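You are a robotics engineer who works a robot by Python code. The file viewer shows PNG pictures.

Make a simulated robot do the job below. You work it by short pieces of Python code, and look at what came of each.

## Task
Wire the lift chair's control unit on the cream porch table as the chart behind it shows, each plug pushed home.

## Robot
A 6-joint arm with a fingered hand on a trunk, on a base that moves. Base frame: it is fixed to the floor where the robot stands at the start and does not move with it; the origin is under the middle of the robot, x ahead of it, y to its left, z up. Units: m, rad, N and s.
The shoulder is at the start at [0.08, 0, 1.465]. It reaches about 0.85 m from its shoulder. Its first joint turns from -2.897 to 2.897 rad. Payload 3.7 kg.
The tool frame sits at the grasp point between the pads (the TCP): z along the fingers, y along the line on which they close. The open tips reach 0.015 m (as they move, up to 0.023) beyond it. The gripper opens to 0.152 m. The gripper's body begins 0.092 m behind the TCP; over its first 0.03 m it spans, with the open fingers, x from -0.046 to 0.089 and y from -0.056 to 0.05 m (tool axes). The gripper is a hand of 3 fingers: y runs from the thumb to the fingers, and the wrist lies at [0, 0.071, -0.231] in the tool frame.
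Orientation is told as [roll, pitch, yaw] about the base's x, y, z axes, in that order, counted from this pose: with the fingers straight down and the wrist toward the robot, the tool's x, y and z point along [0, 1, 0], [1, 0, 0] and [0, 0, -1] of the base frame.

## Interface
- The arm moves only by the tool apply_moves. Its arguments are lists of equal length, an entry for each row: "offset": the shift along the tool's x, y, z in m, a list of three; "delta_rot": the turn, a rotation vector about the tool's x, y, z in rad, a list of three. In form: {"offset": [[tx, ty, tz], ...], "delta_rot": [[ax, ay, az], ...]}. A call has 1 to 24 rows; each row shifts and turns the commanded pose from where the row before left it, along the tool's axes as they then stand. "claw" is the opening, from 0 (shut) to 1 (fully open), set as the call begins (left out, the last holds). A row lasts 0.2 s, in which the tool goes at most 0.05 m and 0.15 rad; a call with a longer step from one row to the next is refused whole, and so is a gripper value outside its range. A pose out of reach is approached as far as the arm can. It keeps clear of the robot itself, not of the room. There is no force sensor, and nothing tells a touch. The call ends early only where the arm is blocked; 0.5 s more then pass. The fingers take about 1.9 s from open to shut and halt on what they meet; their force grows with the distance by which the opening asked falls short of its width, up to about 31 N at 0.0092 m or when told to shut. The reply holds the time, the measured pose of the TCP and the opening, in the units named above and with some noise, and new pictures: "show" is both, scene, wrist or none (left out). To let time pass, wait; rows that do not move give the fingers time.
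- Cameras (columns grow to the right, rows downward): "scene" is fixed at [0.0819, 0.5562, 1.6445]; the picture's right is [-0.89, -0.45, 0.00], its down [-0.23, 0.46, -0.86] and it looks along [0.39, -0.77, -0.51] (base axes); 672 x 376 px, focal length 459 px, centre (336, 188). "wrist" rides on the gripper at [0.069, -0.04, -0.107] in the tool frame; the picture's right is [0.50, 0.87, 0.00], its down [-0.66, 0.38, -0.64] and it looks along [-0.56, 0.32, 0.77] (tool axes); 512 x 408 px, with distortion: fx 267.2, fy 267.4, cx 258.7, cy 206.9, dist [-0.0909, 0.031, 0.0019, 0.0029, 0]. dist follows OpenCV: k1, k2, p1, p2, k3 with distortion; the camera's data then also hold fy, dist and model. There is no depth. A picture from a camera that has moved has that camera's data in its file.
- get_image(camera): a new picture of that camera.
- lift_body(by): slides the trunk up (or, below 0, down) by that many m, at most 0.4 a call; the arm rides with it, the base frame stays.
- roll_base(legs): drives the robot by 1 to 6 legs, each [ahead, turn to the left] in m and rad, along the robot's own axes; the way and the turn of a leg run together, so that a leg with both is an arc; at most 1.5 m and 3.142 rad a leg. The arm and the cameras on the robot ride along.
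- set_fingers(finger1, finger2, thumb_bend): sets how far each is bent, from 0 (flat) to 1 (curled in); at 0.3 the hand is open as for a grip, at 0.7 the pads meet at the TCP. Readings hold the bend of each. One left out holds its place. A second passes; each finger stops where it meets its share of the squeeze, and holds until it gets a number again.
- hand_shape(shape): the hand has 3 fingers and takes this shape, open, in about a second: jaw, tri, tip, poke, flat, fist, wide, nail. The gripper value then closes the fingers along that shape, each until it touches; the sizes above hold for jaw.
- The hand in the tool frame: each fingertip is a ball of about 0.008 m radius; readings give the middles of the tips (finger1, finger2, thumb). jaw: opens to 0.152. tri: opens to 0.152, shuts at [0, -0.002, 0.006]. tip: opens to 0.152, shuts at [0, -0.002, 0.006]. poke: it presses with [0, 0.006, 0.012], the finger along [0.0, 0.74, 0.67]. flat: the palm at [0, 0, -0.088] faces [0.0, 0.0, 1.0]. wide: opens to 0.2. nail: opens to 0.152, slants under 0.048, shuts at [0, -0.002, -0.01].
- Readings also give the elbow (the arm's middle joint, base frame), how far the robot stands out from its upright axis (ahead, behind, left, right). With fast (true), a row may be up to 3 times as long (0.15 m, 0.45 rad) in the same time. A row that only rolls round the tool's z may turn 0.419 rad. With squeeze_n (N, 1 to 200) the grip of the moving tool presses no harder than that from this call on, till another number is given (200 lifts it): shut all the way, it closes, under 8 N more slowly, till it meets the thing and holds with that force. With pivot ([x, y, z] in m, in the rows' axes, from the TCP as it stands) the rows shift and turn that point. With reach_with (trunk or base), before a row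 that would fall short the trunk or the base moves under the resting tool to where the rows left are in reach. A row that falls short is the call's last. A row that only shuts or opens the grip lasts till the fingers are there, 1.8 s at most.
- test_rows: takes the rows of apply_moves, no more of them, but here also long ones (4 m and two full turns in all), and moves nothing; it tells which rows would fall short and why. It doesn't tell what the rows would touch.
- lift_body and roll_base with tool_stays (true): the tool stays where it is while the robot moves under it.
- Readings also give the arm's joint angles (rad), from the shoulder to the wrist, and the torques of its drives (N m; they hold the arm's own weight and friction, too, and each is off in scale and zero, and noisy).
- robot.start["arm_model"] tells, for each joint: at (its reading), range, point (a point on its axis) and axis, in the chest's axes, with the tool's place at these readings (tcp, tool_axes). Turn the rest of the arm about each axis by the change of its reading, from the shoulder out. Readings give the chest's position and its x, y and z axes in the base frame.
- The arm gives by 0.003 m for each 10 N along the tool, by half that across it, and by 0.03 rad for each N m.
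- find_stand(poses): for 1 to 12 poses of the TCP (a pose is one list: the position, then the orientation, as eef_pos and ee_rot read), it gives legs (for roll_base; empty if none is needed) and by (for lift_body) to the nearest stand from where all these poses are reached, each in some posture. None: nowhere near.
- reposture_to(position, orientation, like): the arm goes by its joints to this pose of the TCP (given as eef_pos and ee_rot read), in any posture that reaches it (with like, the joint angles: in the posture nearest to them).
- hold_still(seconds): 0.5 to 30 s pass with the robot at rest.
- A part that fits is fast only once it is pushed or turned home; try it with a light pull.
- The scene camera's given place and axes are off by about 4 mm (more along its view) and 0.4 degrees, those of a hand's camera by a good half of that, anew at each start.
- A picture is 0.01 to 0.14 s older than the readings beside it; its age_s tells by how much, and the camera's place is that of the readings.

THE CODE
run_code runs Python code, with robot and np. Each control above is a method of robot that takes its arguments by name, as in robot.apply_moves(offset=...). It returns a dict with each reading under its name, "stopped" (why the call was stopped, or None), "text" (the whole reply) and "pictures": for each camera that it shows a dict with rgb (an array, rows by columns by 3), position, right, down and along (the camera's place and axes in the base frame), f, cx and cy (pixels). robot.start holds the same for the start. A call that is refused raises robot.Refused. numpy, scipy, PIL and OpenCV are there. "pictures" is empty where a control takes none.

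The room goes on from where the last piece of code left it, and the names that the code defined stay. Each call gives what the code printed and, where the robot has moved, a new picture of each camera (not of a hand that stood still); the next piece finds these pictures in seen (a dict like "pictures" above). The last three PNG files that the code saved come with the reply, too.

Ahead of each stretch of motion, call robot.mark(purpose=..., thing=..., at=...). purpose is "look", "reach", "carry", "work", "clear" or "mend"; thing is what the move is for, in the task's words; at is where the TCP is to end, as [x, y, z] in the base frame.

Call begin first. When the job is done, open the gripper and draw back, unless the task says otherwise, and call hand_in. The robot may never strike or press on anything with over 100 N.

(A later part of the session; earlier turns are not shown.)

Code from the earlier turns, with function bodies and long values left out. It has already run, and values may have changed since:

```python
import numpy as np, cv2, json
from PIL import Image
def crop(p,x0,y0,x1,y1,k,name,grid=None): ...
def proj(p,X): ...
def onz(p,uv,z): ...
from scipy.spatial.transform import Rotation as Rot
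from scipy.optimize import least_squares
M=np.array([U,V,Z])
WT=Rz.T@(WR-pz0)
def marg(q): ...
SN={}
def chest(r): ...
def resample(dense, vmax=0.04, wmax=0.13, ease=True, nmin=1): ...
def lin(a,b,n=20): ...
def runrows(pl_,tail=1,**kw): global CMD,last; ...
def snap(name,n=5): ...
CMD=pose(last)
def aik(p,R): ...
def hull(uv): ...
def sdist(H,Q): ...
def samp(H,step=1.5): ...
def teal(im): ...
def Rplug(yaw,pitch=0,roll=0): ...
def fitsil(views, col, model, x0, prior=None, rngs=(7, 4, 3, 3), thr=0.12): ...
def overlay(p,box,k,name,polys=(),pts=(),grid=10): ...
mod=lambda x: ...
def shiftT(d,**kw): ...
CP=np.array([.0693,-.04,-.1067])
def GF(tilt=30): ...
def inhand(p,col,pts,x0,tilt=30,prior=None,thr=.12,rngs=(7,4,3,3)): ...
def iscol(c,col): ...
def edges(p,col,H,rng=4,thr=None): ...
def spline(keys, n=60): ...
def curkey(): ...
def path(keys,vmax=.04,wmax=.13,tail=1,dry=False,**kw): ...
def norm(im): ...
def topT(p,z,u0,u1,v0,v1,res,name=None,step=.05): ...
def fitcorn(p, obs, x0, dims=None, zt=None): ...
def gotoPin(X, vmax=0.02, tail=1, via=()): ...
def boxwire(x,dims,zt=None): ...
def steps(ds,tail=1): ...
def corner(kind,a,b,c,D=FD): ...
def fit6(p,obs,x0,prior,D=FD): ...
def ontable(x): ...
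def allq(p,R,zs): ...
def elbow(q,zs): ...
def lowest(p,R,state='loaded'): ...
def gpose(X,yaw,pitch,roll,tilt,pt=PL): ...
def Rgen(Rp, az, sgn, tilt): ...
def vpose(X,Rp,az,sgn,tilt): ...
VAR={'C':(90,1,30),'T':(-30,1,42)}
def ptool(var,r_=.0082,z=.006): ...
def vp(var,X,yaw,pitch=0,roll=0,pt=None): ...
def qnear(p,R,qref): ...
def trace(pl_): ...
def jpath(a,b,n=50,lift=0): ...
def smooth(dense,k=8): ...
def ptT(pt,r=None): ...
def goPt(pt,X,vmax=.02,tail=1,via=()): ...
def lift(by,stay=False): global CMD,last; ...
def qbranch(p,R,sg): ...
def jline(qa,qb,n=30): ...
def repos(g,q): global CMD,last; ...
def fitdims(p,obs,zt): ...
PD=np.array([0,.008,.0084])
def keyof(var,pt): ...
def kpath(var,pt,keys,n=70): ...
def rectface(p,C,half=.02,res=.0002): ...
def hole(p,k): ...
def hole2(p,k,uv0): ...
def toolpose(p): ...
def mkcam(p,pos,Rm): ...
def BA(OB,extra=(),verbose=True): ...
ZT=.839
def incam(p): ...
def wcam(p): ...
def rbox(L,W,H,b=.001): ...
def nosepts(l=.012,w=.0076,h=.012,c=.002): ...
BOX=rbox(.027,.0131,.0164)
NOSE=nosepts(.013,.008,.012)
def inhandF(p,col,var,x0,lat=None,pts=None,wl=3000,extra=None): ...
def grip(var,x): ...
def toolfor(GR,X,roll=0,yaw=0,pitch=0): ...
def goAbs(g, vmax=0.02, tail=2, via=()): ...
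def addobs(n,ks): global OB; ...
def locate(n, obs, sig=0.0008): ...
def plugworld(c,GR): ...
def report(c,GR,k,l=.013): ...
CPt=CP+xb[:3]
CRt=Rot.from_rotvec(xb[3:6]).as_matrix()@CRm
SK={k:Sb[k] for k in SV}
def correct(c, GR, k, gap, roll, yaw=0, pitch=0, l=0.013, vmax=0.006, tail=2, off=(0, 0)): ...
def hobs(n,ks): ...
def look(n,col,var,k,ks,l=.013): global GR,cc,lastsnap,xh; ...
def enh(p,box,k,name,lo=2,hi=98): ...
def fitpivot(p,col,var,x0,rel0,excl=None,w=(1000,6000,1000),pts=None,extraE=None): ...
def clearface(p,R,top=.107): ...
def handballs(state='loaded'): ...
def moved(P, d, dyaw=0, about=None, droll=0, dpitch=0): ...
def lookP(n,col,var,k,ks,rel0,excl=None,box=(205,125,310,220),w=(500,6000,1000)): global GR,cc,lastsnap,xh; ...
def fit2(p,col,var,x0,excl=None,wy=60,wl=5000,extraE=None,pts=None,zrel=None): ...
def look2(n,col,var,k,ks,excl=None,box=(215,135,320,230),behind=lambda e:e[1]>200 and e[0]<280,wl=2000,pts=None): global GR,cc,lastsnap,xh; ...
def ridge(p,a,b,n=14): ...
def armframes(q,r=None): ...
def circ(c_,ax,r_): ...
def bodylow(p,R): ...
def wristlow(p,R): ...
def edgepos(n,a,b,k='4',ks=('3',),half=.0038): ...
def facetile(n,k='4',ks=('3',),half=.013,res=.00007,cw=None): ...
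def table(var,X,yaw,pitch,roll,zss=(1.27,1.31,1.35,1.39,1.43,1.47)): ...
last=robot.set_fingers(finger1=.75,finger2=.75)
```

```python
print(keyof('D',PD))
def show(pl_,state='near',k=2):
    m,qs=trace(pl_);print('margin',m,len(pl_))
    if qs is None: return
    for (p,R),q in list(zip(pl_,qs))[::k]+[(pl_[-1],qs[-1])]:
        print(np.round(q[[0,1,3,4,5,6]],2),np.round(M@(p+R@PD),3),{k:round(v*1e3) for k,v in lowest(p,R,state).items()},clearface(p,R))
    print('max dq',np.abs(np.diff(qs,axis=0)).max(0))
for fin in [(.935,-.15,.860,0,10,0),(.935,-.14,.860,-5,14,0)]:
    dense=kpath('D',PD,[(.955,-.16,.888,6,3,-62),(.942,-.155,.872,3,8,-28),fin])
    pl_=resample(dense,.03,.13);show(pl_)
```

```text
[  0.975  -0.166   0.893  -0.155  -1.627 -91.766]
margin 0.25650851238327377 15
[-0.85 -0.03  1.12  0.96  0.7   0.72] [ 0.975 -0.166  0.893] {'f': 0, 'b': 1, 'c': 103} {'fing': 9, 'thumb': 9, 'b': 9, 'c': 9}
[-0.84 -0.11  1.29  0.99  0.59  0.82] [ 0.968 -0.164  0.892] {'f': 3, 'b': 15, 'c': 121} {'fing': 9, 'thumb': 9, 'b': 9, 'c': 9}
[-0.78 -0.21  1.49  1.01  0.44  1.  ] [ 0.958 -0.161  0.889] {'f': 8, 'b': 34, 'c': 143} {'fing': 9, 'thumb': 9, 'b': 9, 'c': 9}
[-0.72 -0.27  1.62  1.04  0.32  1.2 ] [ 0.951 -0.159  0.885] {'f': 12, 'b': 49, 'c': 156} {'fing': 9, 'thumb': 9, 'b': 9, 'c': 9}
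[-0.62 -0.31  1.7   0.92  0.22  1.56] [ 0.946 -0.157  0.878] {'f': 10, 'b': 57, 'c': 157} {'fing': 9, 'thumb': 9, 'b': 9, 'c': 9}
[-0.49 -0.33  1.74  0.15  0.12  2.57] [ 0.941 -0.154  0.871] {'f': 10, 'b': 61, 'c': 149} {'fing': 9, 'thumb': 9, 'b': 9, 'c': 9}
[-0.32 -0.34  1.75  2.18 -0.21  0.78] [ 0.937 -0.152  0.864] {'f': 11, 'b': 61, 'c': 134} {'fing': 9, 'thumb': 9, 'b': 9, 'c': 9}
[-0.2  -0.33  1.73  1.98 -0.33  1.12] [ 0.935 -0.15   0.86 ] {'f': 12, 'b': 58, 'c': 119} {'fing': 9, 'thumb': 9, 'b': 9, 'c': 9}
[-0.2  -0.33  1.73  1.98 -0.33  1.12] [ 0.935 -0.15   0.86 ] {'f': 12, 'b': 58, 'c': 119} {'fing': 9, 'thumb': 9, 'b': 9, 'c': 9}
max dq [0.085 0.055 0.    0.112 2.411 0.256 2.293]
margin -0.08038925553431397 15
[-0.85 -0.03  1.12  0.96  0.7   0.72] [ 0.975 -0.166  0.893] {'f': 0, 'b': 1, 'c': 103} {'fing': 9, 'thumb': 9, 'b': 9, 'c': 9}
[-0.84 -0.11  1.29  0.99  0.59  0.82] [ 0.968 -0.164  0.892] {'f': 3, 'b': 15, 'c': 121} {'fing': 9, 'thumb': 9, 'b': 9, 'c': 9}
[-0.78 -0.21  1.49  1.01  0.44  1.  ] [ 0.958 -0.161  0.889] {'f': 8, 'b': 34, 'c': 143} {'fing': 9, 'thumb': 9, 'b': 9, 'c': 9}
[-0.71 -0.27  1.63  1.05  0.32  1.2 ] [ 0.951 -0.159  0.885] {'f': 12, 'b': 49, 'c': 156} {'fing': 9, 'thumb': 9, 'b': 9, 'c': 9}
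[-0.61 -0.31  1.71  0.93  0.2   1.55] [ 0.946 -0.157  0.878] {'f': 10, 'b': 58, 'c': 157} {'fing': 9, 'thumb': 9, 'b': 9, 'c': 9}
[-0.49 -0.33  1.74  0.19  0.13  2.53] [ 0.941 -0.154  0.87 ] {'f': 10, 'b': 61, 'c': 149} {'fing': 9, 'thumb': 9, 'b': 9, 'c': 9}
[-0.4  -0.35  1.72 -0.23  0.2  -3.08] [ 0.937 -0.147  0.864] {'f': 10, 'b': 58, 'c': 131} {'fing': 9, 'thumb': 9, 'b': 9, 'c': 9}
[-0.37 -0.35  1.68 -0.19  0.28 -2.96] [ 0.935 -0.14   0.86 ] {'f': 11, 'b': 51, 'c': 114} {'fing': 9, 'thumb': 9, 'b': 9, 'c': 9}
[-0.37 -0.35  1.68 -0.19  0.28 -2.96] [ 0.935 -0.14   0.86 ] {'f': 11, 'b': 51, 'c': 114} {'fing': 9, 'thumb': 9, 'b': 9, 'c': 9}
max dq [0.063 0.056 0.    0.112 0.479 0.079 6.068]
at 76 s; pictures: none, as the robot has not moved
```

```python
dense=kpath('D',PD,[(.958,-.165,.886,-1,1,-62),(.945,-.165,.872,-9,4,-28),(.935,-.165,.862,-18,6,0)])
pl_=resample(dense,.03,.13);show(pl_)
for X,pt in [((.935,-.165,.852),6),((.92,-.16,.852),14)]: print(qbranch(*vp('D',X,-18,pt,0,PD),1))
m,qs=trace(pl_)
if m>.1 and qs[:,5].min()>.15:
    runrows(pl_,tail=1);snap('h0',6);print(last['fingertips'])
    crop(SN['h0'],200,120,360,260,7,'a.png',10)
```

```text
margin 0.25650851238327377 15
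[-0.85 -0.03  1.12  0.96  0.7   0.72] [ 0.975 -0.166  0.893] {'f': 0, 'b': 1, 'c': 103} {'fing': 9, 'thumb': 9, 'b': 9, 'c': 9}
[-0.86 -0.08  1.27  1.1   0.64  0.73] [ 0.969 -0.166  0.891] {'f': 2, 'b': 15, 'c': 122} {'fing': 9, 'thumb': 9, 'b': 9, 'c': 9}
[-0.84 -0.15  1.46  1.28  0.56  0.77] [ 0.961 -0.165  0.887] {'f': 8, 'b': 35, 'c': 143} {'fing': 9, 'thumb': 9, 'b': 9, 'c': 9}
[-0.79 -0.2   1.6   1.45  0.48  0.83] [ 0.954 -0.165  0.883] {'f': 11, 'b': 51, 'c': 156} {'fing': 9, 'thumb': 9, 'b': 9, 'c': 9}
[-0.73 -0.23  1.69  1.59  0.45  0.93] [ 0.949 -0.165  0.876] {'f': 10, 'b': 62, 'c': 158} {'fing': 9, 'thumb': 9, 'b': 9, 'c': 9}
[-0.65 -0.26  1.75  1.67  0.41  1.09] [ 0.944 -0.165  0.87 ] {'f': 11, 'b': 67, 'c': 152} {'fing': 9, 'thumb': 9, 'b': 9, 'c': 9}
[-0.56 -0.3   1.78  1.67  0.34  1.34] [ 0.938 -0.165  0.865] {'f': 13, 'b': 68, 'c': 138} {'fing': 9, 'thumb': 9, 'b': 9, 'c': 9}
[-0.5  -0.32  1.78  1.59  0.3   1.58] [ 0.935 -0.165  0.862] {'f': 15, 'b': 65, 'c': 124} {'fing': 9, 'thumb': 9, 'b': 9, 'c': 9}
[-0.5  -0.32  1.78  1.59  0.3   1.58] [ 0.935 -0.165  0.862] {'f': 15, 'b': 65, 'c': 124} {'fing': 9, 'thumb': 9, 'b': 9, 'c': 9}
max dq [0.046 0.036 0.    0.1   0.096 0.045 0.155]
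[-0.499 -0.309  0.     1.739  1.472  0.304  1.707]
[-0.561 -0.361  0.     1.651  0.887  0.48   2.3  ]
t 78.9 err mm(uvz) [ 0.6 -0.3 -0.8] rot deg [-0.01  0.36 -0.01] q [-0.494, -0.314, 0.0, 1.782, 1.609, 0.297, 1.564]
[[0.0109, 0.0063, 0.0072], [-0.0125, 0.0068, 0.0072], [0.0003, 0.0297, -0.0398]]
at 84 s; pictures: scene, wrist, a.png
```

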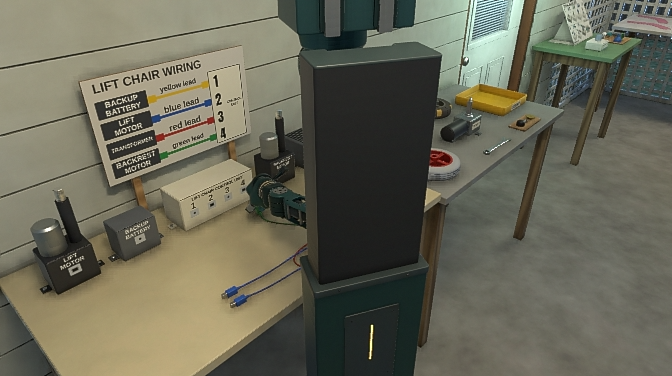

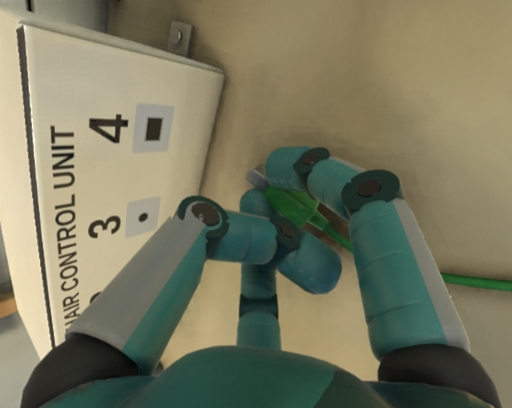

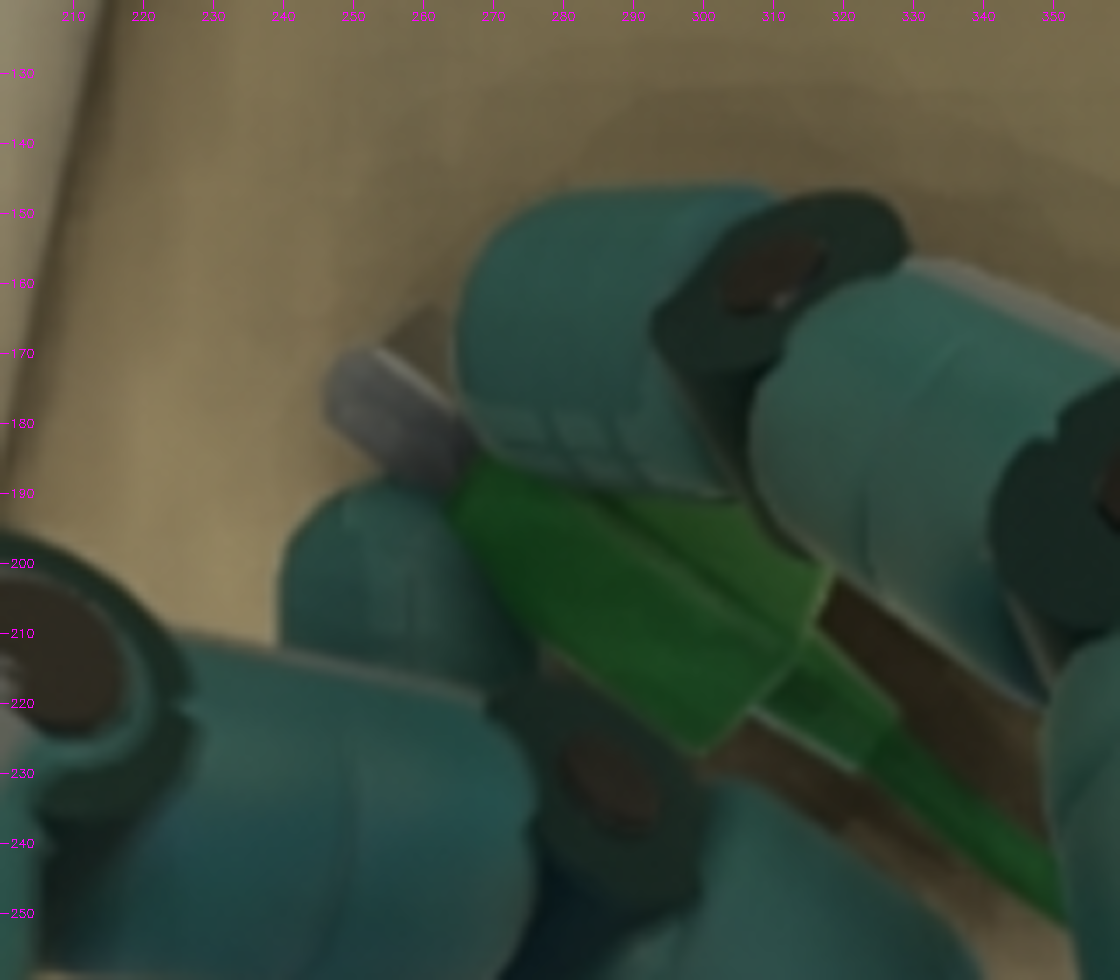

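```python
runrows(resample(kpath('D',PD,[(.935,-.165,.8535,-18,7,0)]),.005,.1),tail=0)
last=robot.set_fingers(finger1=.64,finger2=.64);print(last['t'],last['bend'],last['fingertips'])
p=snap('h1',4);crop(p,200,120,360,260,7,'a.png',10);print(ptT(PD))
```

```text
t 84.9 err mm(uvz) [-0.1  1.1 -0.9] rot deg [-0.1   0.23  0.4 ] q [-0.504, -0.311, 0.0, 1.73, 1.395, 0.311, 1.78]
86.3 [0.63, 0.64, 1.0] [[0.0179, 0.0105, 0.0068], [-0.018, 0.0099, 0.0057], [0.0002, 0.0289, -0.0403]]
[ 0.935 -0.164  0.853]
at 86 s; pictures: scene, wrist, a.png
```

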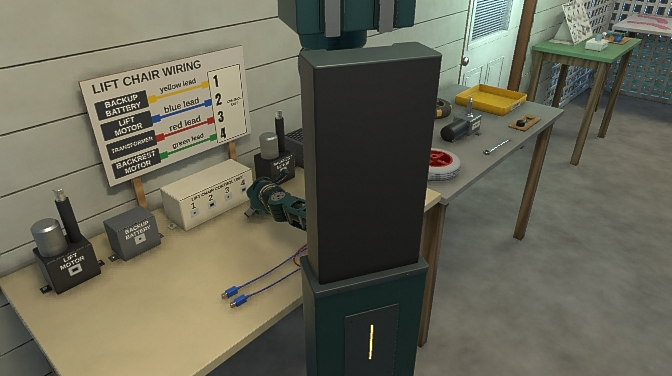

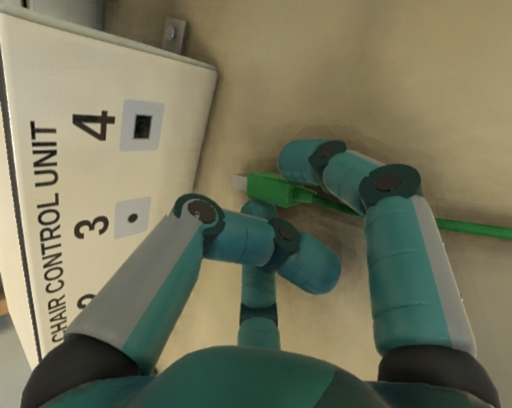

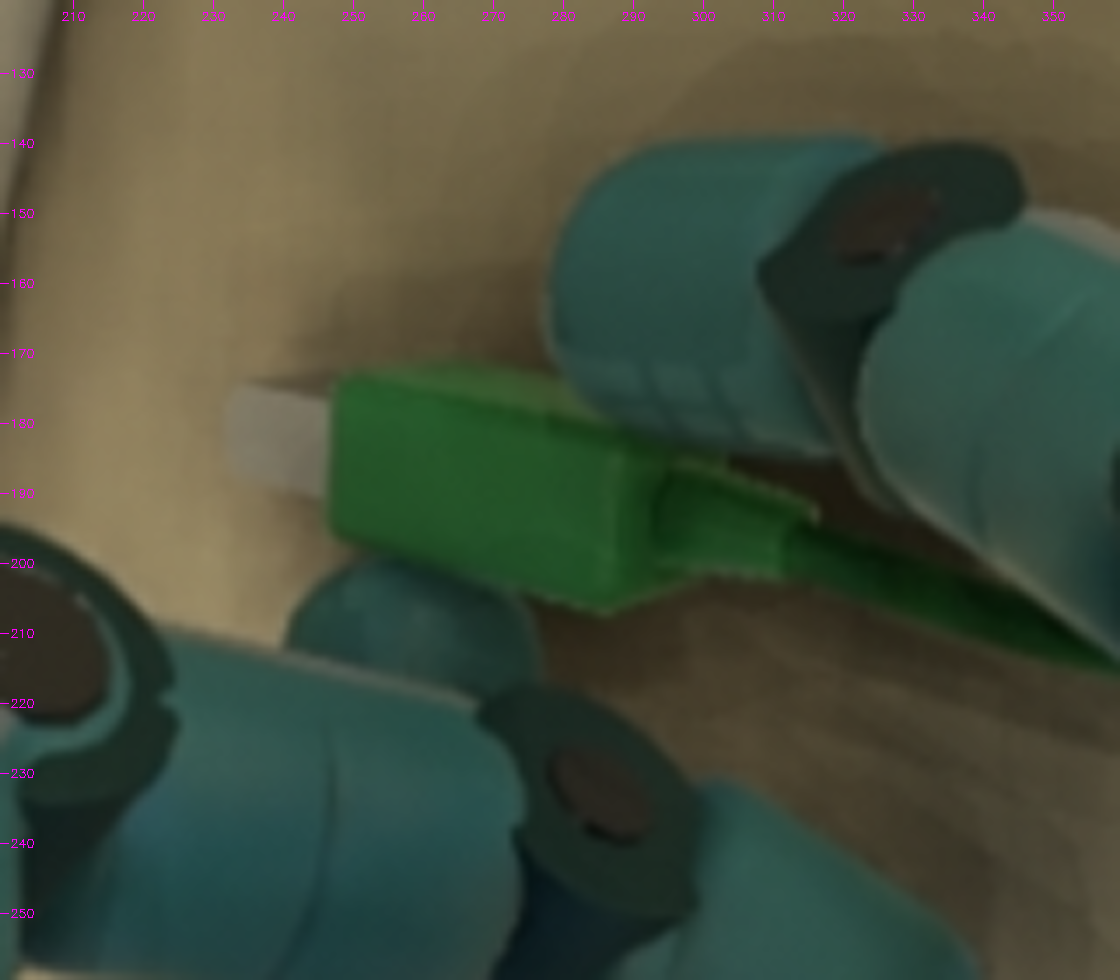

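```python
def fittable(n,col,x0,pts=None,h=.0082,behind=None,excl=None,box=(200,120,360,260),ks=None,k=7):
    p=SN[n];pts=BOX if pts is None else pts
    c=wcam(p) if ks is None else locate(n,hobs(n,ks))
    c['behind']=behind or (lambda e:False)
    md=lambda x,pp=pts:(pp@Rplug(x[3]).T+x[:3])@M
    x=np.array([x0[0],x0[1],ZT+h,np.radians(x0[2])])
    for rng in (9,6,4,3,3):
        E=edges(c,col,hull(proj(c,md(x))),rng)
        if excl: E=np.array([e for e in E if not excl(e)])
        o=least_squares(lambda x:np.r_[sdist(hull(proj(c,md(x))),E),(x[2]-ZT-h)*1000],x,loss='soft_l1',f_scale=.5,x_scale='jac');x=o.x
    print('front',np.round(x[:3],4),'yaw',round(np.degrees(x[3]),1),len(E),round(np.median(np.abs(o.fun)),2))
    tips=np.array(p['r']['fingertips']);Rt=np.array([c['right'],c['down'],c['along']]).T@CRt.T;pt=c['position']-Rt@CPt
    print('tips in plug frame',np.round(((tips@Rt.T+pt)@M.T-x[:3])@Rplug(x[3])*1e3,1).tolist())
    overlay(c,box,k,'a.png',[hull(proj(c,md(x)))],list(E));return x
c=wcam(SN['h1']);A=M@onz(c,(247,185.5),ZT+.0164);B=M@onz(c,(287,195),ZT+.0164);print(A,B,np.degrees(np.arctan2(*(A-B)[[1,0]])))
x=fittable('h1','g',(A[0],A[1],np.degrees(np.arctan2(*(A-B)[[1,0]]))),behind=lambda e:e[1]>195 and e[0]<280,excl=lambda e:e[0]>289,ks=['3','4'])
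```

```text
[ 0.949 -0.158  0.855] [ 0.924 -0.166  0.855] 16.261759855963263
cam corr [-0.813 -0.233  0.704] [ 0.002 -0.007  0.027] res 0.14416287699441455
front [ 0.949 -0.159  0.848] yaw 14.9 69 0.29
tips in plug frame [[-27.7, -15.7, 5.1], [-8.6, 14.7, 6.2], [-57.0, 24.3, 25.4]]
at 86 s; pictures: a.png
```

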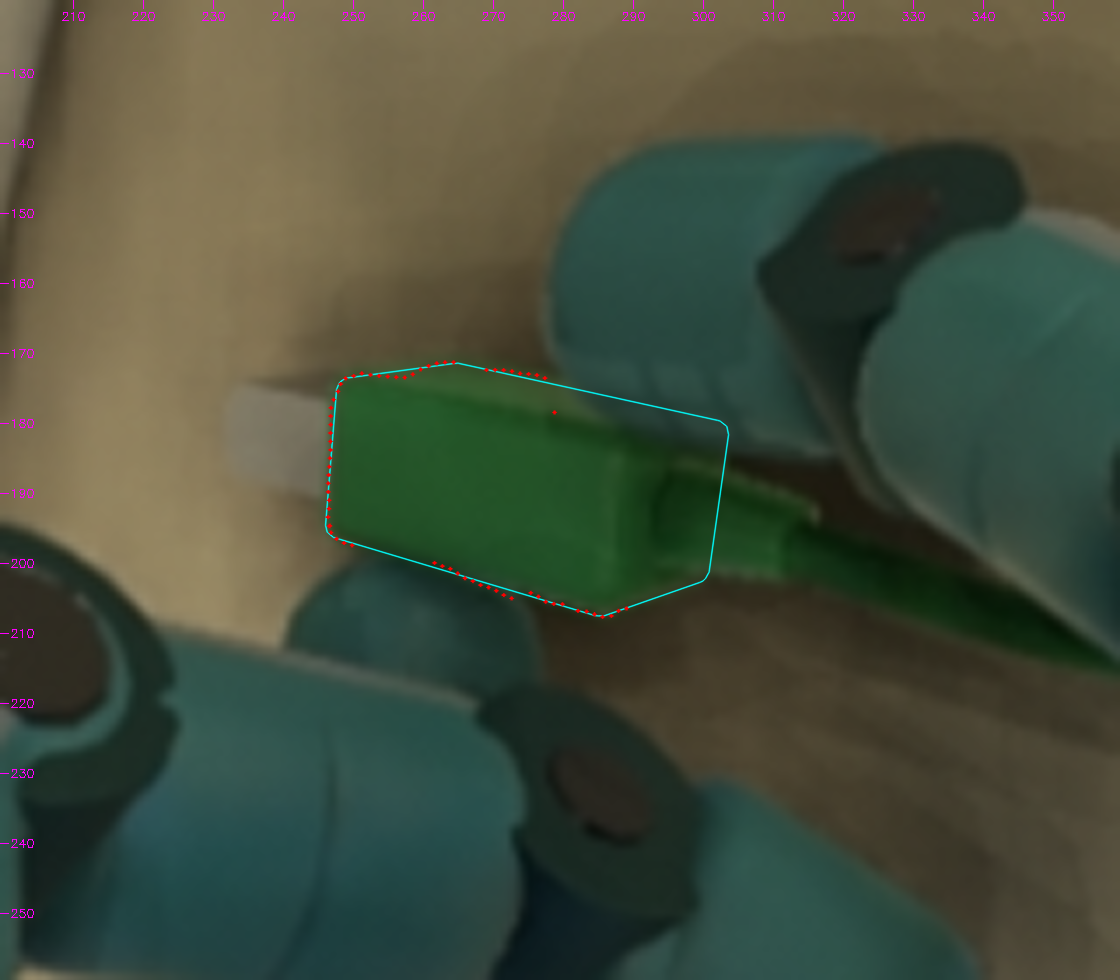

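```python
Xp=x[:3]+Rplug(x[3])@[-.0135,0,0];Xp[2]=.8508;print(Xp,ptT(PD))
for yw in(-14,-10,-6,-2):
    for pt in(14,16,18):
        g=vp('D',Xp,yw,pt,0,PD);print(yw,pt,qbranch(*g,1),{k:round(v*1e3) for k,v in lowest(*g,'near').items()})
```

```text
[ 0.936 -0.162  0.851] [ 0.935 -0.164  0.853]
-14 14 [-0.454 -0.329  0.     1.625  0.561  0.362  2.604] {'f': 2, 'b': 42, 'c': 105}
-14 16 [-0.458 -0.328  0.     1.591  0.486  0.422  2.679] {'f': 1, 'b': 39, 'c': 103}
-14 18 [-0.461 -0.325  0.     1.555  0.43   0.485  2.736] {'f': 0, 'b': 35, 'c': 100}
-10 14 [-0.358 -0.333  0.     1.628  0.077  0.312  3.067] {'f': 2, 'b': 42, 'c': 105}
-10 16 [-0.359 -0.332  0.     1.594  0.065  0.379  3.079] {'f': 1, 'b': 39, 'c': 103}
-10 18 [-0.359 -0.33   0.     1.558  0.057  0.447  3.088] {'f': 0, 'b': 35, 'c': 100}
-6 14 [-0.262 -0.331  0.     1.626 -0.439  0.34  -2.72 ] {'f': 2, 'b': 42, 'c': 105}
-6 16 [-0.259 -0.33   0.     1.593 -0.376  0.404 -2.783] {'f': 1, 'b': 39, 'c': 103}
-6 18 [-0.256 -0.327  0.     1.557 -0.331  0.469 -2.829] {'f': 0, 'b': 35, 'c': 100}
-2 14 [-0.169 -0.321  0.     1.62  -0.803  0.43  -2.375] {'f': 2, 'b': 42, 'c': 105}
-2 16 [-0.163 -0.32   0.     1.586 -0.715  0.484 -2.464] {'f': 1, 'b': 39, 'c': 103}
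-2 18 [-0.157 -0.317  0.     1.55  -0.645  0.541 -2.535] {'f': 0, 'b': 35, 'c': 100}
at 86 s; pictures: none, as the robot has not moved
```

```python
Xp[2]=.8516
pl_=resample(kpath('D',PD,[(*Xp,-14,16,0)]),.01,.08);show(pl_,k=3)
robot.mark(purpose='mend',thing='green lead plug, gripped anew',at=pl_[-1][0].tolist())
runrows(pl_,tail=1)
snap('h2',3)
last=robot.set_fingers(finger1=.72,finger2=.72);print(last['t'],last['bend'],last['fingertips'],last['joint torques'])
p=snap('h3',6)
Image.fromarray(np.hstack([cv2.resize(SN[n]['rgb'][125:245,205:335],None,fx=6,fy=6,interpolation=cv2.INTER_CUBIC) for n in('h2','h3')])).save('a.png')
```

```text
margin 0.32626923233350347 5
[-0.5  -0.31  1.73  1.39  0.31  1.79] [ 0.935 -0.165  0.854] {'f': 6, 'b': 55, 'c': 115} {'fing': 9, 'thumb': 9, 'b': 9, 'c': 9}
[-0.47 -0.33  1.62  0.59  0.39  2.57] [ 0.936 -0.162  0.852] {'f': 2, 'b': 42, 'c': 106} {'fing': 9, 'thumb': 9, 'b': 9, 'c': 9}
[-0.46 -0.33  1.6   0.49  0.42  2.68] [ 0.936 -0.162  0.852] {'f': 2, 'b': 40, 'c': 104} {'fing': 9, 'thumb': 9, 'b': 9, 'c': 9}
max dq [0.018 0.008 0.    0.05  0.347 0.054 0.342]
t 87.7 err mm(uvz) [-2.3  0.6  0.3] rot deg [ 0.03 -0.04 -0.07] q [-0.459, -0.328, 0.0, 1.59, 0.49, 0.426, 2.676]
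88.8 [0.66, 0.65, 1.0] [[0.012, 0.0073, 0.0084], [-0.0136, 0.0076, 0.0094], [0.0003, 0.0302, -0.04]] [-0.58, 2.43, -1.9, 6.9, -0.47, 0.82, 0.01]
at 89 s; pictures: scene, wrist, a.png
```

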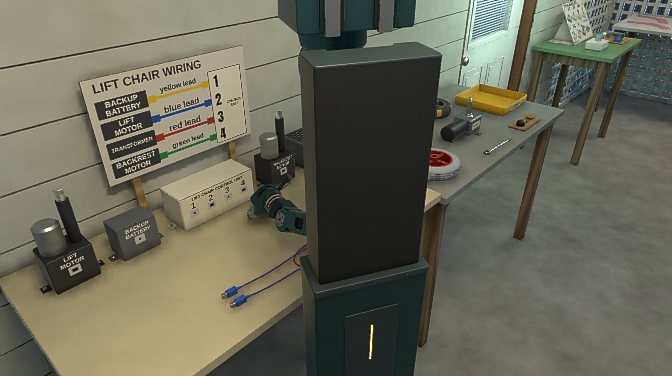

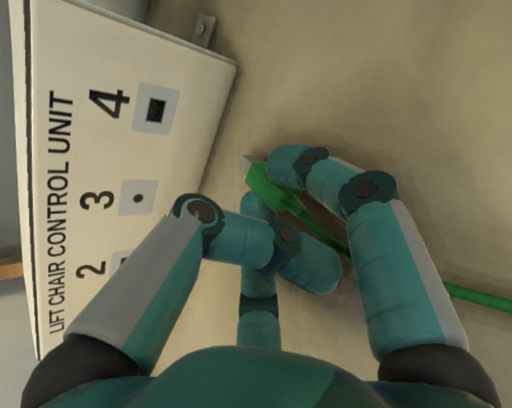

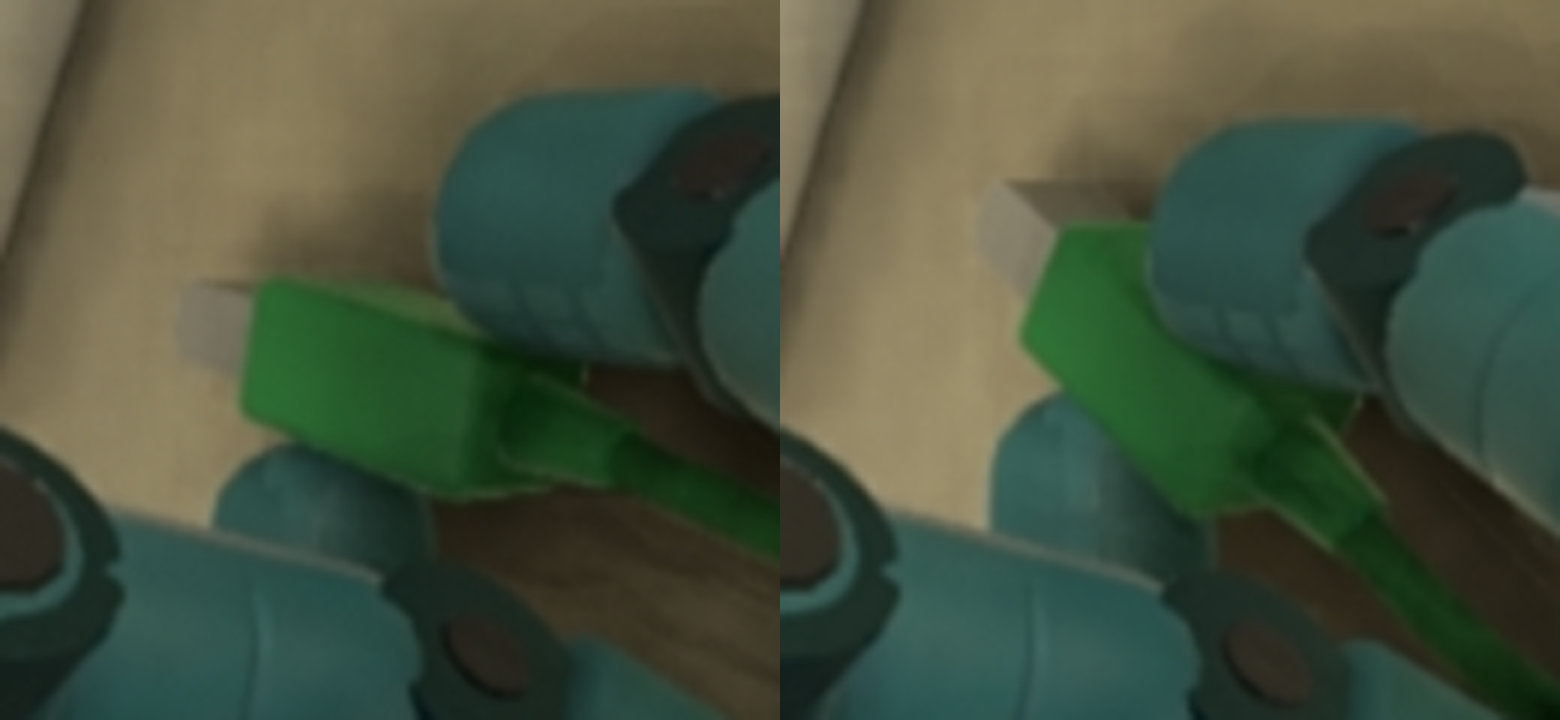

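```python
p=SN['h3'];p['behind']=lambda e:e[1]>190 and e[0]<280
a=np.radians(-16);x0=np.r_[np.array([-.001,0,-.0115])-Rplug(0,a,0)@[-.015,0,.003],0,a,0]
xh,c,md,E=fit2(p,'g','D',x0,lambda e:e[0]>278 and e[1]>200 or e[0]>285,wy=20,wl=3000)
overlay(c,(215,135,320,230),11,'a.png',[hull(proj(c,md(xh))),hull(proj(c,md(xh,NOSE)))],list(E))
GR=grip('D',xh);X,Rp=plugworld(wcam(p),GR);print(X,Rot.from_matrix(Rp).as_euler('ZYX',degrees=True))
def thumbtip(b):
    f=(b-.7)/.3;a=np.radians(np.array([8,-29,-62])*(1-f)+np.array([-14,-78,-104])*f);L=np.array([48.5,35,24])
    return np.array([0,-(40+L@np.sin(a)),-88+L@np.cos(a)])*1e-3
for b in(.7,.8,.82,.84,.86,.88,.9,.95,1): print(b,thumbtip(b)*1e3,GR[1].T@(thumbtip(b)-GR[0])*1e3)
```

```text
front [ 12.61    2.234 -16.73 ] ypr [  6.16  -10.633  -1.336] 58 cost 5.97 rel [-13.802  -0.091   2.627]
[ 0.948 -0.163  0.851] [-7.997 -5.301 -3.012]
0.7 [ 0.    -8.591  1.907] [-8.581 -2.169 19.218]
0.8 [ 0.     7.615 -9.093] [-27.436   0.041  14.396]
0.82 [  0.     10.474 -11.697] [-31.258   0.465  13.986]
0.84 [  0.     13.191 -14.42 ] [-35.075   0.88   13.76 ]
0.86 [  0.     15.76  -17.253] [-38.878   1.285  13.717]
0.88 [  0.     18.177 -20.188] [-42.657   1.681  13.856]
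0.9 [  0.     20.438 -23.217] [-46.403   2.064  14.174]
0.95 [  0.     25.375 -31.145] [-55.567   2.969  15.739]
1 [  0.     29.255 -39.47 ] [-64.332   3.787  18.357]
at 89 s; pictures: a.png
```

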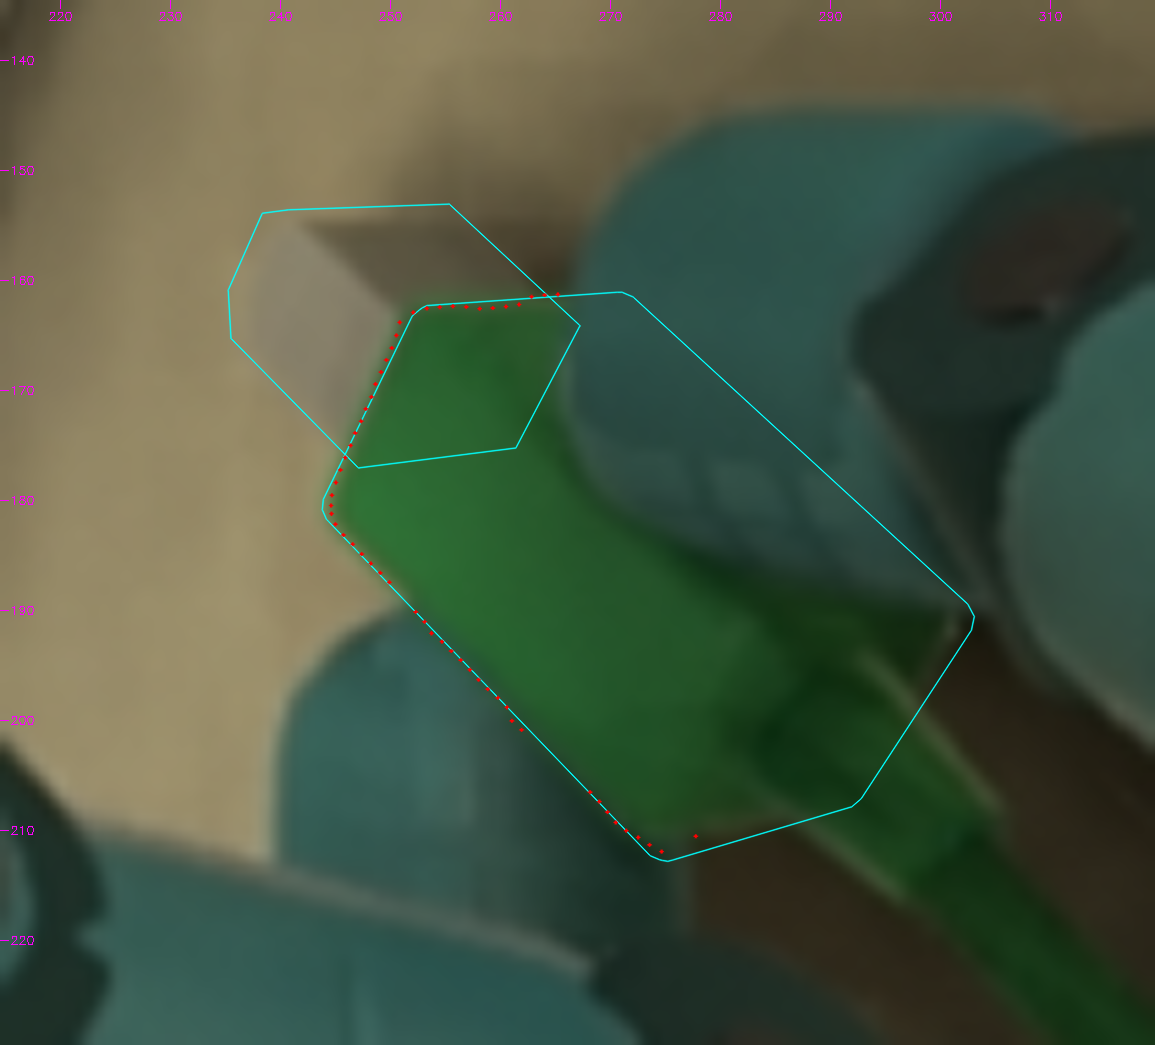

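```python
last=robot.set_fingers(thumb_bend=.845);print(last['t'],last['bend'],last['fingertips'],last['joint torques'])
p=snap('h4',6);print(GR[1].T@(np.array(last['fingertips'][2])-GR[0])*1e3)
Image.fromarray(np.hstack([cv2.resize(SN[n]['rgb'][125:245,205:335],None,fx=6,fy=6,interpolation=cv2.INTER_CUBIC) for n in('h3','h4')])).save('a.png')
```

```text
89.7 [0.66, 0.65, 0.91] [[0.012, 0.0073, 0.0084], [-0.0127, 0.0083, 0.0091], [0.0001, 0.017, -0.0152]] [-0.39, 2.04, -1.86, 6.36, -0.37, 0.47, -0.04]
[-38.169   1.209  11.425]
at 90 s; pictures: scene, wrist, a.png
```

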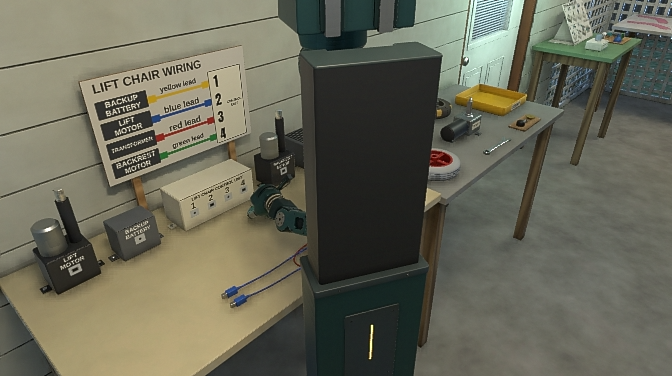

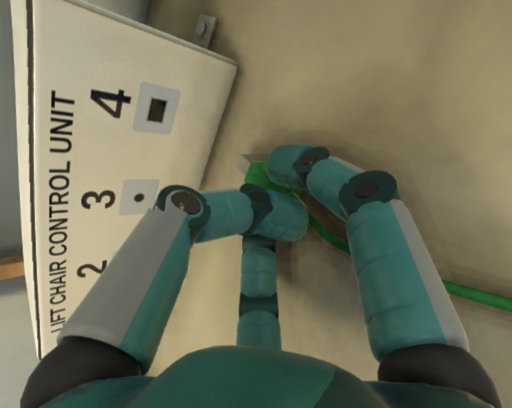

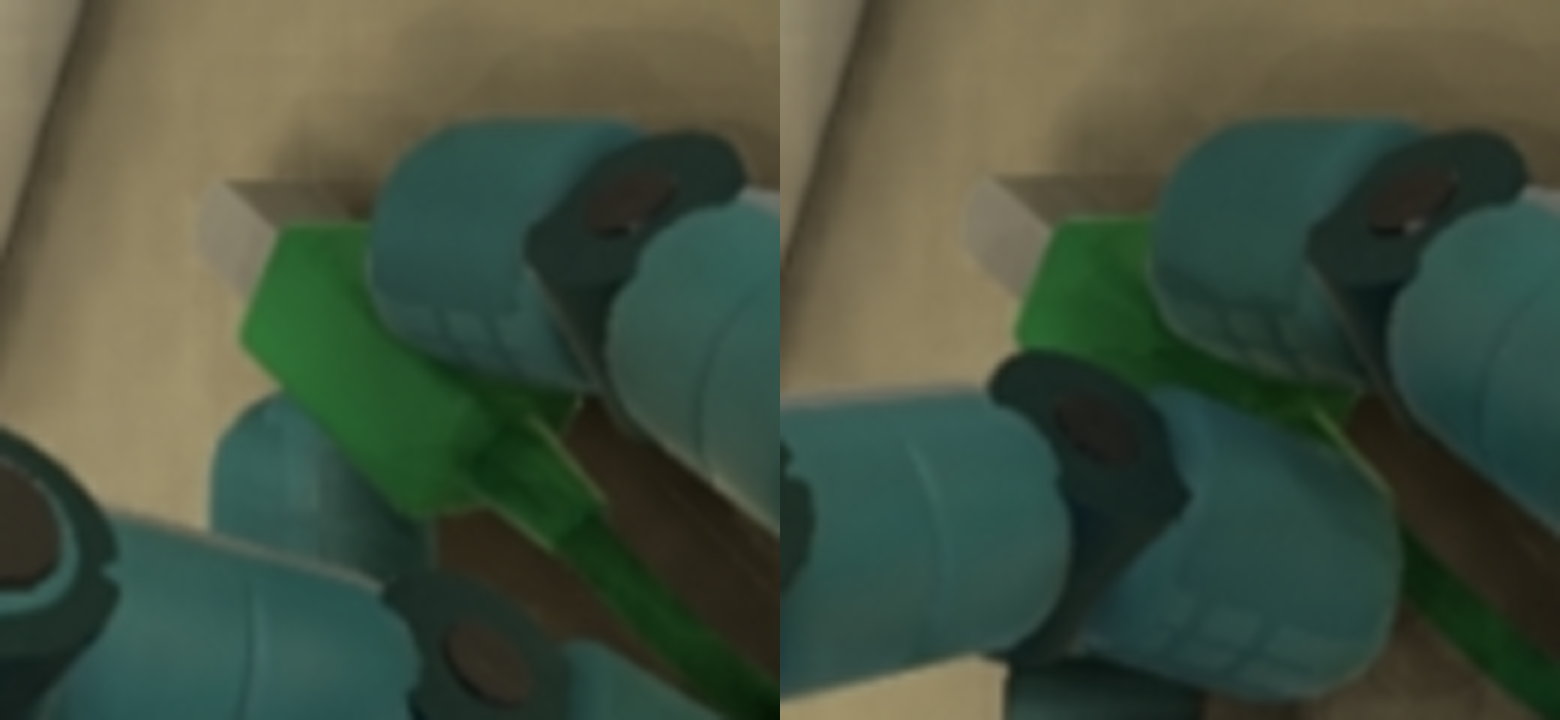

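```python
def handballs(state='loaded'):
    F={'loaded':[(.04,-.088),(.043,-.040),(.030,-.007),(.0148,.0085)],'near':[(.04,-.088),(.05,-.039),(.036,-.004),(.018,.006)],'open':[(.04,-.088),(.054,-.040),(.044,-.005),(.027,.006)]}[state]
    B=[]
    def chain(P_,rs,tag):
        for (a,b),(ra,rb) in zip(zip(P_[:-1],P_[1:]),zip(rs[:-1],rs[1:])):
            for t in np.linspace(0,1,5): B.append((a+(b-a)*t,ra+(rb-ra)*t,tag))
    for sx in(1,-1): chain([np.array([sx*.866*r_,.5*r_,z]) for r_,z in F],[.0115,.0105,.0095,.009],'f')
    chain([np.array([0,y,z]) for y,z in[(-.04,-.088),(-.035,-.040),(-.006,-.02),(.017,-.015)]],[.012,.0095,.009,.009],'f')
    for a in(30,150,270): chain([np.array([.034*np.cos(np.radians(a)),.034*np.sin(np.radians(a)),z]) for z in(-.095,-.125)],[.0165,.0165],'b')
    B.append((CP+[0.003,-.002,-.005],.02,'c'))
    chain([np.array([0,0,-.14]),WT],[.038,.044],'w')
    return B
goal=vp('D',SK['4']+[-.040,0,.0015],12,-1.5,-91.5,PD);qg=qbranch(*goal,1);print(qg,wristlow(*goal),bodylow(*goal))
up=moved(CMD,[0,0,.016]);qa=qbranch(*up,1)
dense=smooth(lin(CMD,up,6)+jline(qa,qg,50)[1:-1]+[goal],4)
pl_=resample(dense,.03,.13);show(pl_,'loaded')
```

```text
[-0.672 -0.166  0.     1.248  0.349  0.493  1.233] (np.float64(14.5), array([-0.67, -0.17,  0.  ,  1.25,  0.35,  0.49,  1.23])) 5.6
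margin 0.31669142425254115 16
[-0.45 -0.33  1.59  0.48  0.42  2.69] [ 0.936 -0.162  0.852] {'f': 4, 'b': 50, 'c': 104, 'w': 58} {'fing': 9, 'thumb': 9, 'b': 9, 'c': 9, 'w': 9}
[-0.47 -0.33  1.64  0.53  0.38  2.5 ] [ 0.936 -0.168  0.861] {'f': 12, 'b': 56, 'c': 122, 'w': 69} {'fing': 9, 'thumb': 9, 'b': 9, 'c': 9, 'w': 9}
[-0.5  -0.31  1.57  0.5   0.4   2.29] [ 0.937 -0.179  0.854] {'f': -1, 'b': 39, 'c': 125, 'w': 58} {'fing': 9, 'thumb': 9, 'b': 9, 'c': 9, 'w': 9}
[-0.54 -0.28  1.51  0.47  0.42  2.09] [ 0.939 -0.188  0.852] {'f': -8, 'b': 26, 'c': 127, 'w': 48} {'fing': 9, 'thumb': 9, 'b': 9, 'c': 9, 'w': 9}
[-0.57 -0.25  1.45  0.44  0.43  1.88] [ 0.943 -0.192  0.856] {'f': -9, 'b': 16, 'c': 126, 'w': 38} {'fing': 9, 'thumb': 9, 'b': 9, 'c': 9, 'w': 9}
[-0.6  -0.22  1.38  0.42  0.45  1.68] [ 0.949 -0.192  0.864] {'f': -9, 'b': 9, 'c': 122, 'w': 28} {'fing': 9, 'thumb': 9, 'b': 9, 'c': 9, 'w': 9}
[-0.63 -0.2   1.32  0.39  0.47  1.47] [ 0.955 -0.186  0.875] {'f': -5, 'b': 6, 'c': 115, 'w': 19} {'fing': 9, 'thumb': 9, 'b': 9, 'c': 9, 'w': 9}
[-0.66 -0.17  1.26  0.36  0.49  1.28] [ 0.962 -0.175  0.888] {'f': 2, 'b': 6, 'c': 105, 'w': 11} {'fing': 9, 'thumb': 9, 'b': 9, 'c': 9, 'w': 9}
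[-0.67 -0.17  1.25  0.35  0.49  1.23] [ 0.964 -0.172  0.891] {'f': 4, 'b': 6, 'c': 102, 'w': 9} {'fing': 9, 'thumb': 9, 'b': 9, 'c': 9, 'w': 9}
max dq [0.016 0.013 0.    0.05  0.045 0.035 0.116]
at 90 s; pictures: none, as the robot has not moved
```

```python
dense=kpath('D',PD,[(.937,-.163,.872,-12,16,-10),(.942,-.166,.893,-2,12,-42),(.954,-.169,.898,8,4,-73),(.964,-.170,.8915,12,-1.5,-91.5)])
pl_=resample(dense,.03,.13);show(pl_,'loaded');m,qs=trace(pl_)
if m>.15 and qs[:,5].min()>.15:
    robot.mark(purpose='carry',thing='green lead plug to socket 4',at=pl_[-1][0].tolist())
    runrows(pl_,tail=2);p=snap('h5',8);print(last['bend'],last['fingertips'])
    crop(p,205,115,325,225,9,'a.png',10)
```

```text
margin 0.31669142425254115 15
[-0.45 -0.33  1.59  0.48  0.42  2.69] [ 0.936 -0.162  0.852] {'f': 4, 'b': 50, 'c': 104, 'w': 58} {'fing': 9, 'thumb': 9, 'b': 9, 'c': 9, 'w': 9}
[-0.56 -0.33  1.67  0.78  0.42  2.21] [ 0.937 -0.163  0.872] {'f': 22, 'b': 64, 'c': 135, 'w': 77} {'fing': 9, 'thumb': 9, 'b': 9, 'c': 9, 'w': 9}
[-0.66 -0.32  1.68  0.96  0.45  1.78] [ 0.939 -0.164  0.885] {'f': 29, 'b': 66, 'c': 157, 'w': 83} {'fing': 9, 'thumb': 9, 'b': 9, 'c': 9, 'w': 9}
[-0.72 -0.29  1.65  0.99  0.47  1.5 ] [ 0.942 -0.166  0.892] {'f': 30, 'b': 60, 'c': 165, 'w': 79} {'fing': 9, 'thumb': 9, 'b': 9, 'c': 9, 'w': 9}
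[-0.74 -0.27  1.58  0.92  0.47  1.32] [ 0.946 -0.167  0.896] {'f': 27, 'b': 49, 'c': 161, 'w': 67} {'fing': 9, 'thumb': 9, 'b': 9, 'c': 9, 'w': 9}
[-0.74 -0.24  1.5   0.78  0.44  1.23] [ 0.952 -0.169  0.898] {'f': 21, 'b': 36, 'c': 149, 'w': 52} {'fing': 9, 'thumb': 9, 'b': 9, 'c': 9, 'w': 9}
[-0.71 -0.2   1.37  0.55  0.46  1.21] [ 0.959 -0.17   0.896] {'f': 13, 'b': 20, 'c': 125, 'w': 29} {'fing': 9, 'thumb': 9, 'b': 9, 'c': 9, 'w': 9}
[-0.68 -0.17  1.25  0.37  0.49  1.22] [ 0.964 -0.17   0.892] {'f': 5, 'b': 6, 'c': 102, 'w': 10} {'fing': 9, 'thumb': 9, 'b': 9, 'c': 9, 'w': 9}
[-0.68 -0.17  1.25  0.37  0.49  1.22] [ 0.964 -0.17   0.892] {'f': 5, 'b': 6, 'c': 102, 'w': 10} {'fing': 9, 'thumb': 9, 'b': 9, 'c': 9, 'w': 9}
max dq [0.065 0.023 0.    0.076 0.181 0.021 0.295]
t 93.1 err mm(uvz) [-0.2  0.2  1.5] rot deg [0.19 0.16 0.22] q [-0.677, -0.169, 0.0, 1.262, 0.363, 0.48, 1.222]
[0.66, 0.65, 0.89] [[0.012, 0.0073, 0.0084], [-0.0127, 0.0083, 0.0091], [-0.0003, 0.0178, -0.0226]]
at 95 s; pictures: scene, wrist, a.png
```

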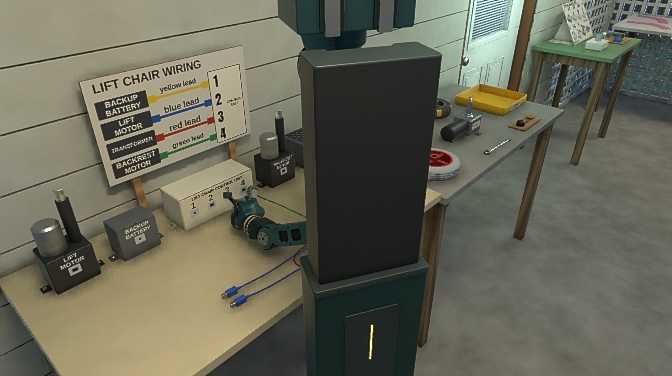

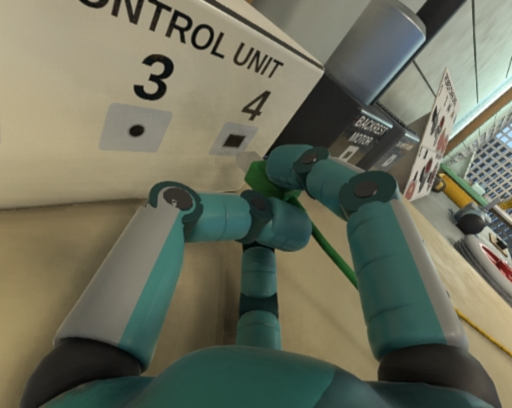

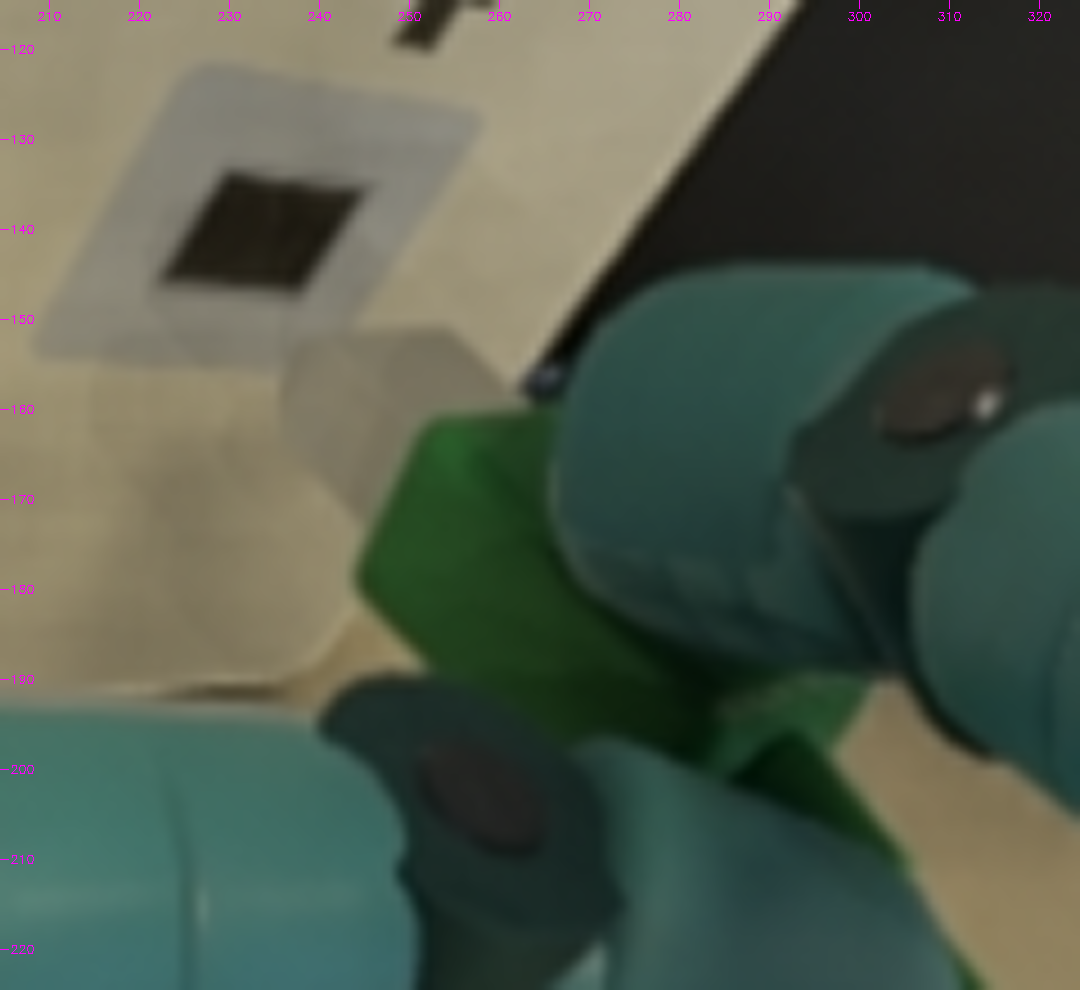

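```python
last=robot.set_fingers(thumb_bend=.84);print(last['t'],last['bend'],last['fingertips'])
p=snap('h6',10)
Image.fromarray(np.hstack([cv2.resize(SN[n]['rgb'][120:240,205:335],None,fx=6,fy=6,interpolation=cv2.INTER_CUBIC) for n in('h5','h6')])).save('b.png')
enh(p,(215,125,279,190),17,'c.png')
```

```text
96.3 [0.66, 0.65, 0.87] [[0.012, 0.0073, 0.0084], [-0.0127, 0.0083, 0.0091], [-0.0001, 0.0164, -0.0203]]
at 96 s; pictures: scene, wrist, b.png, c.png
```

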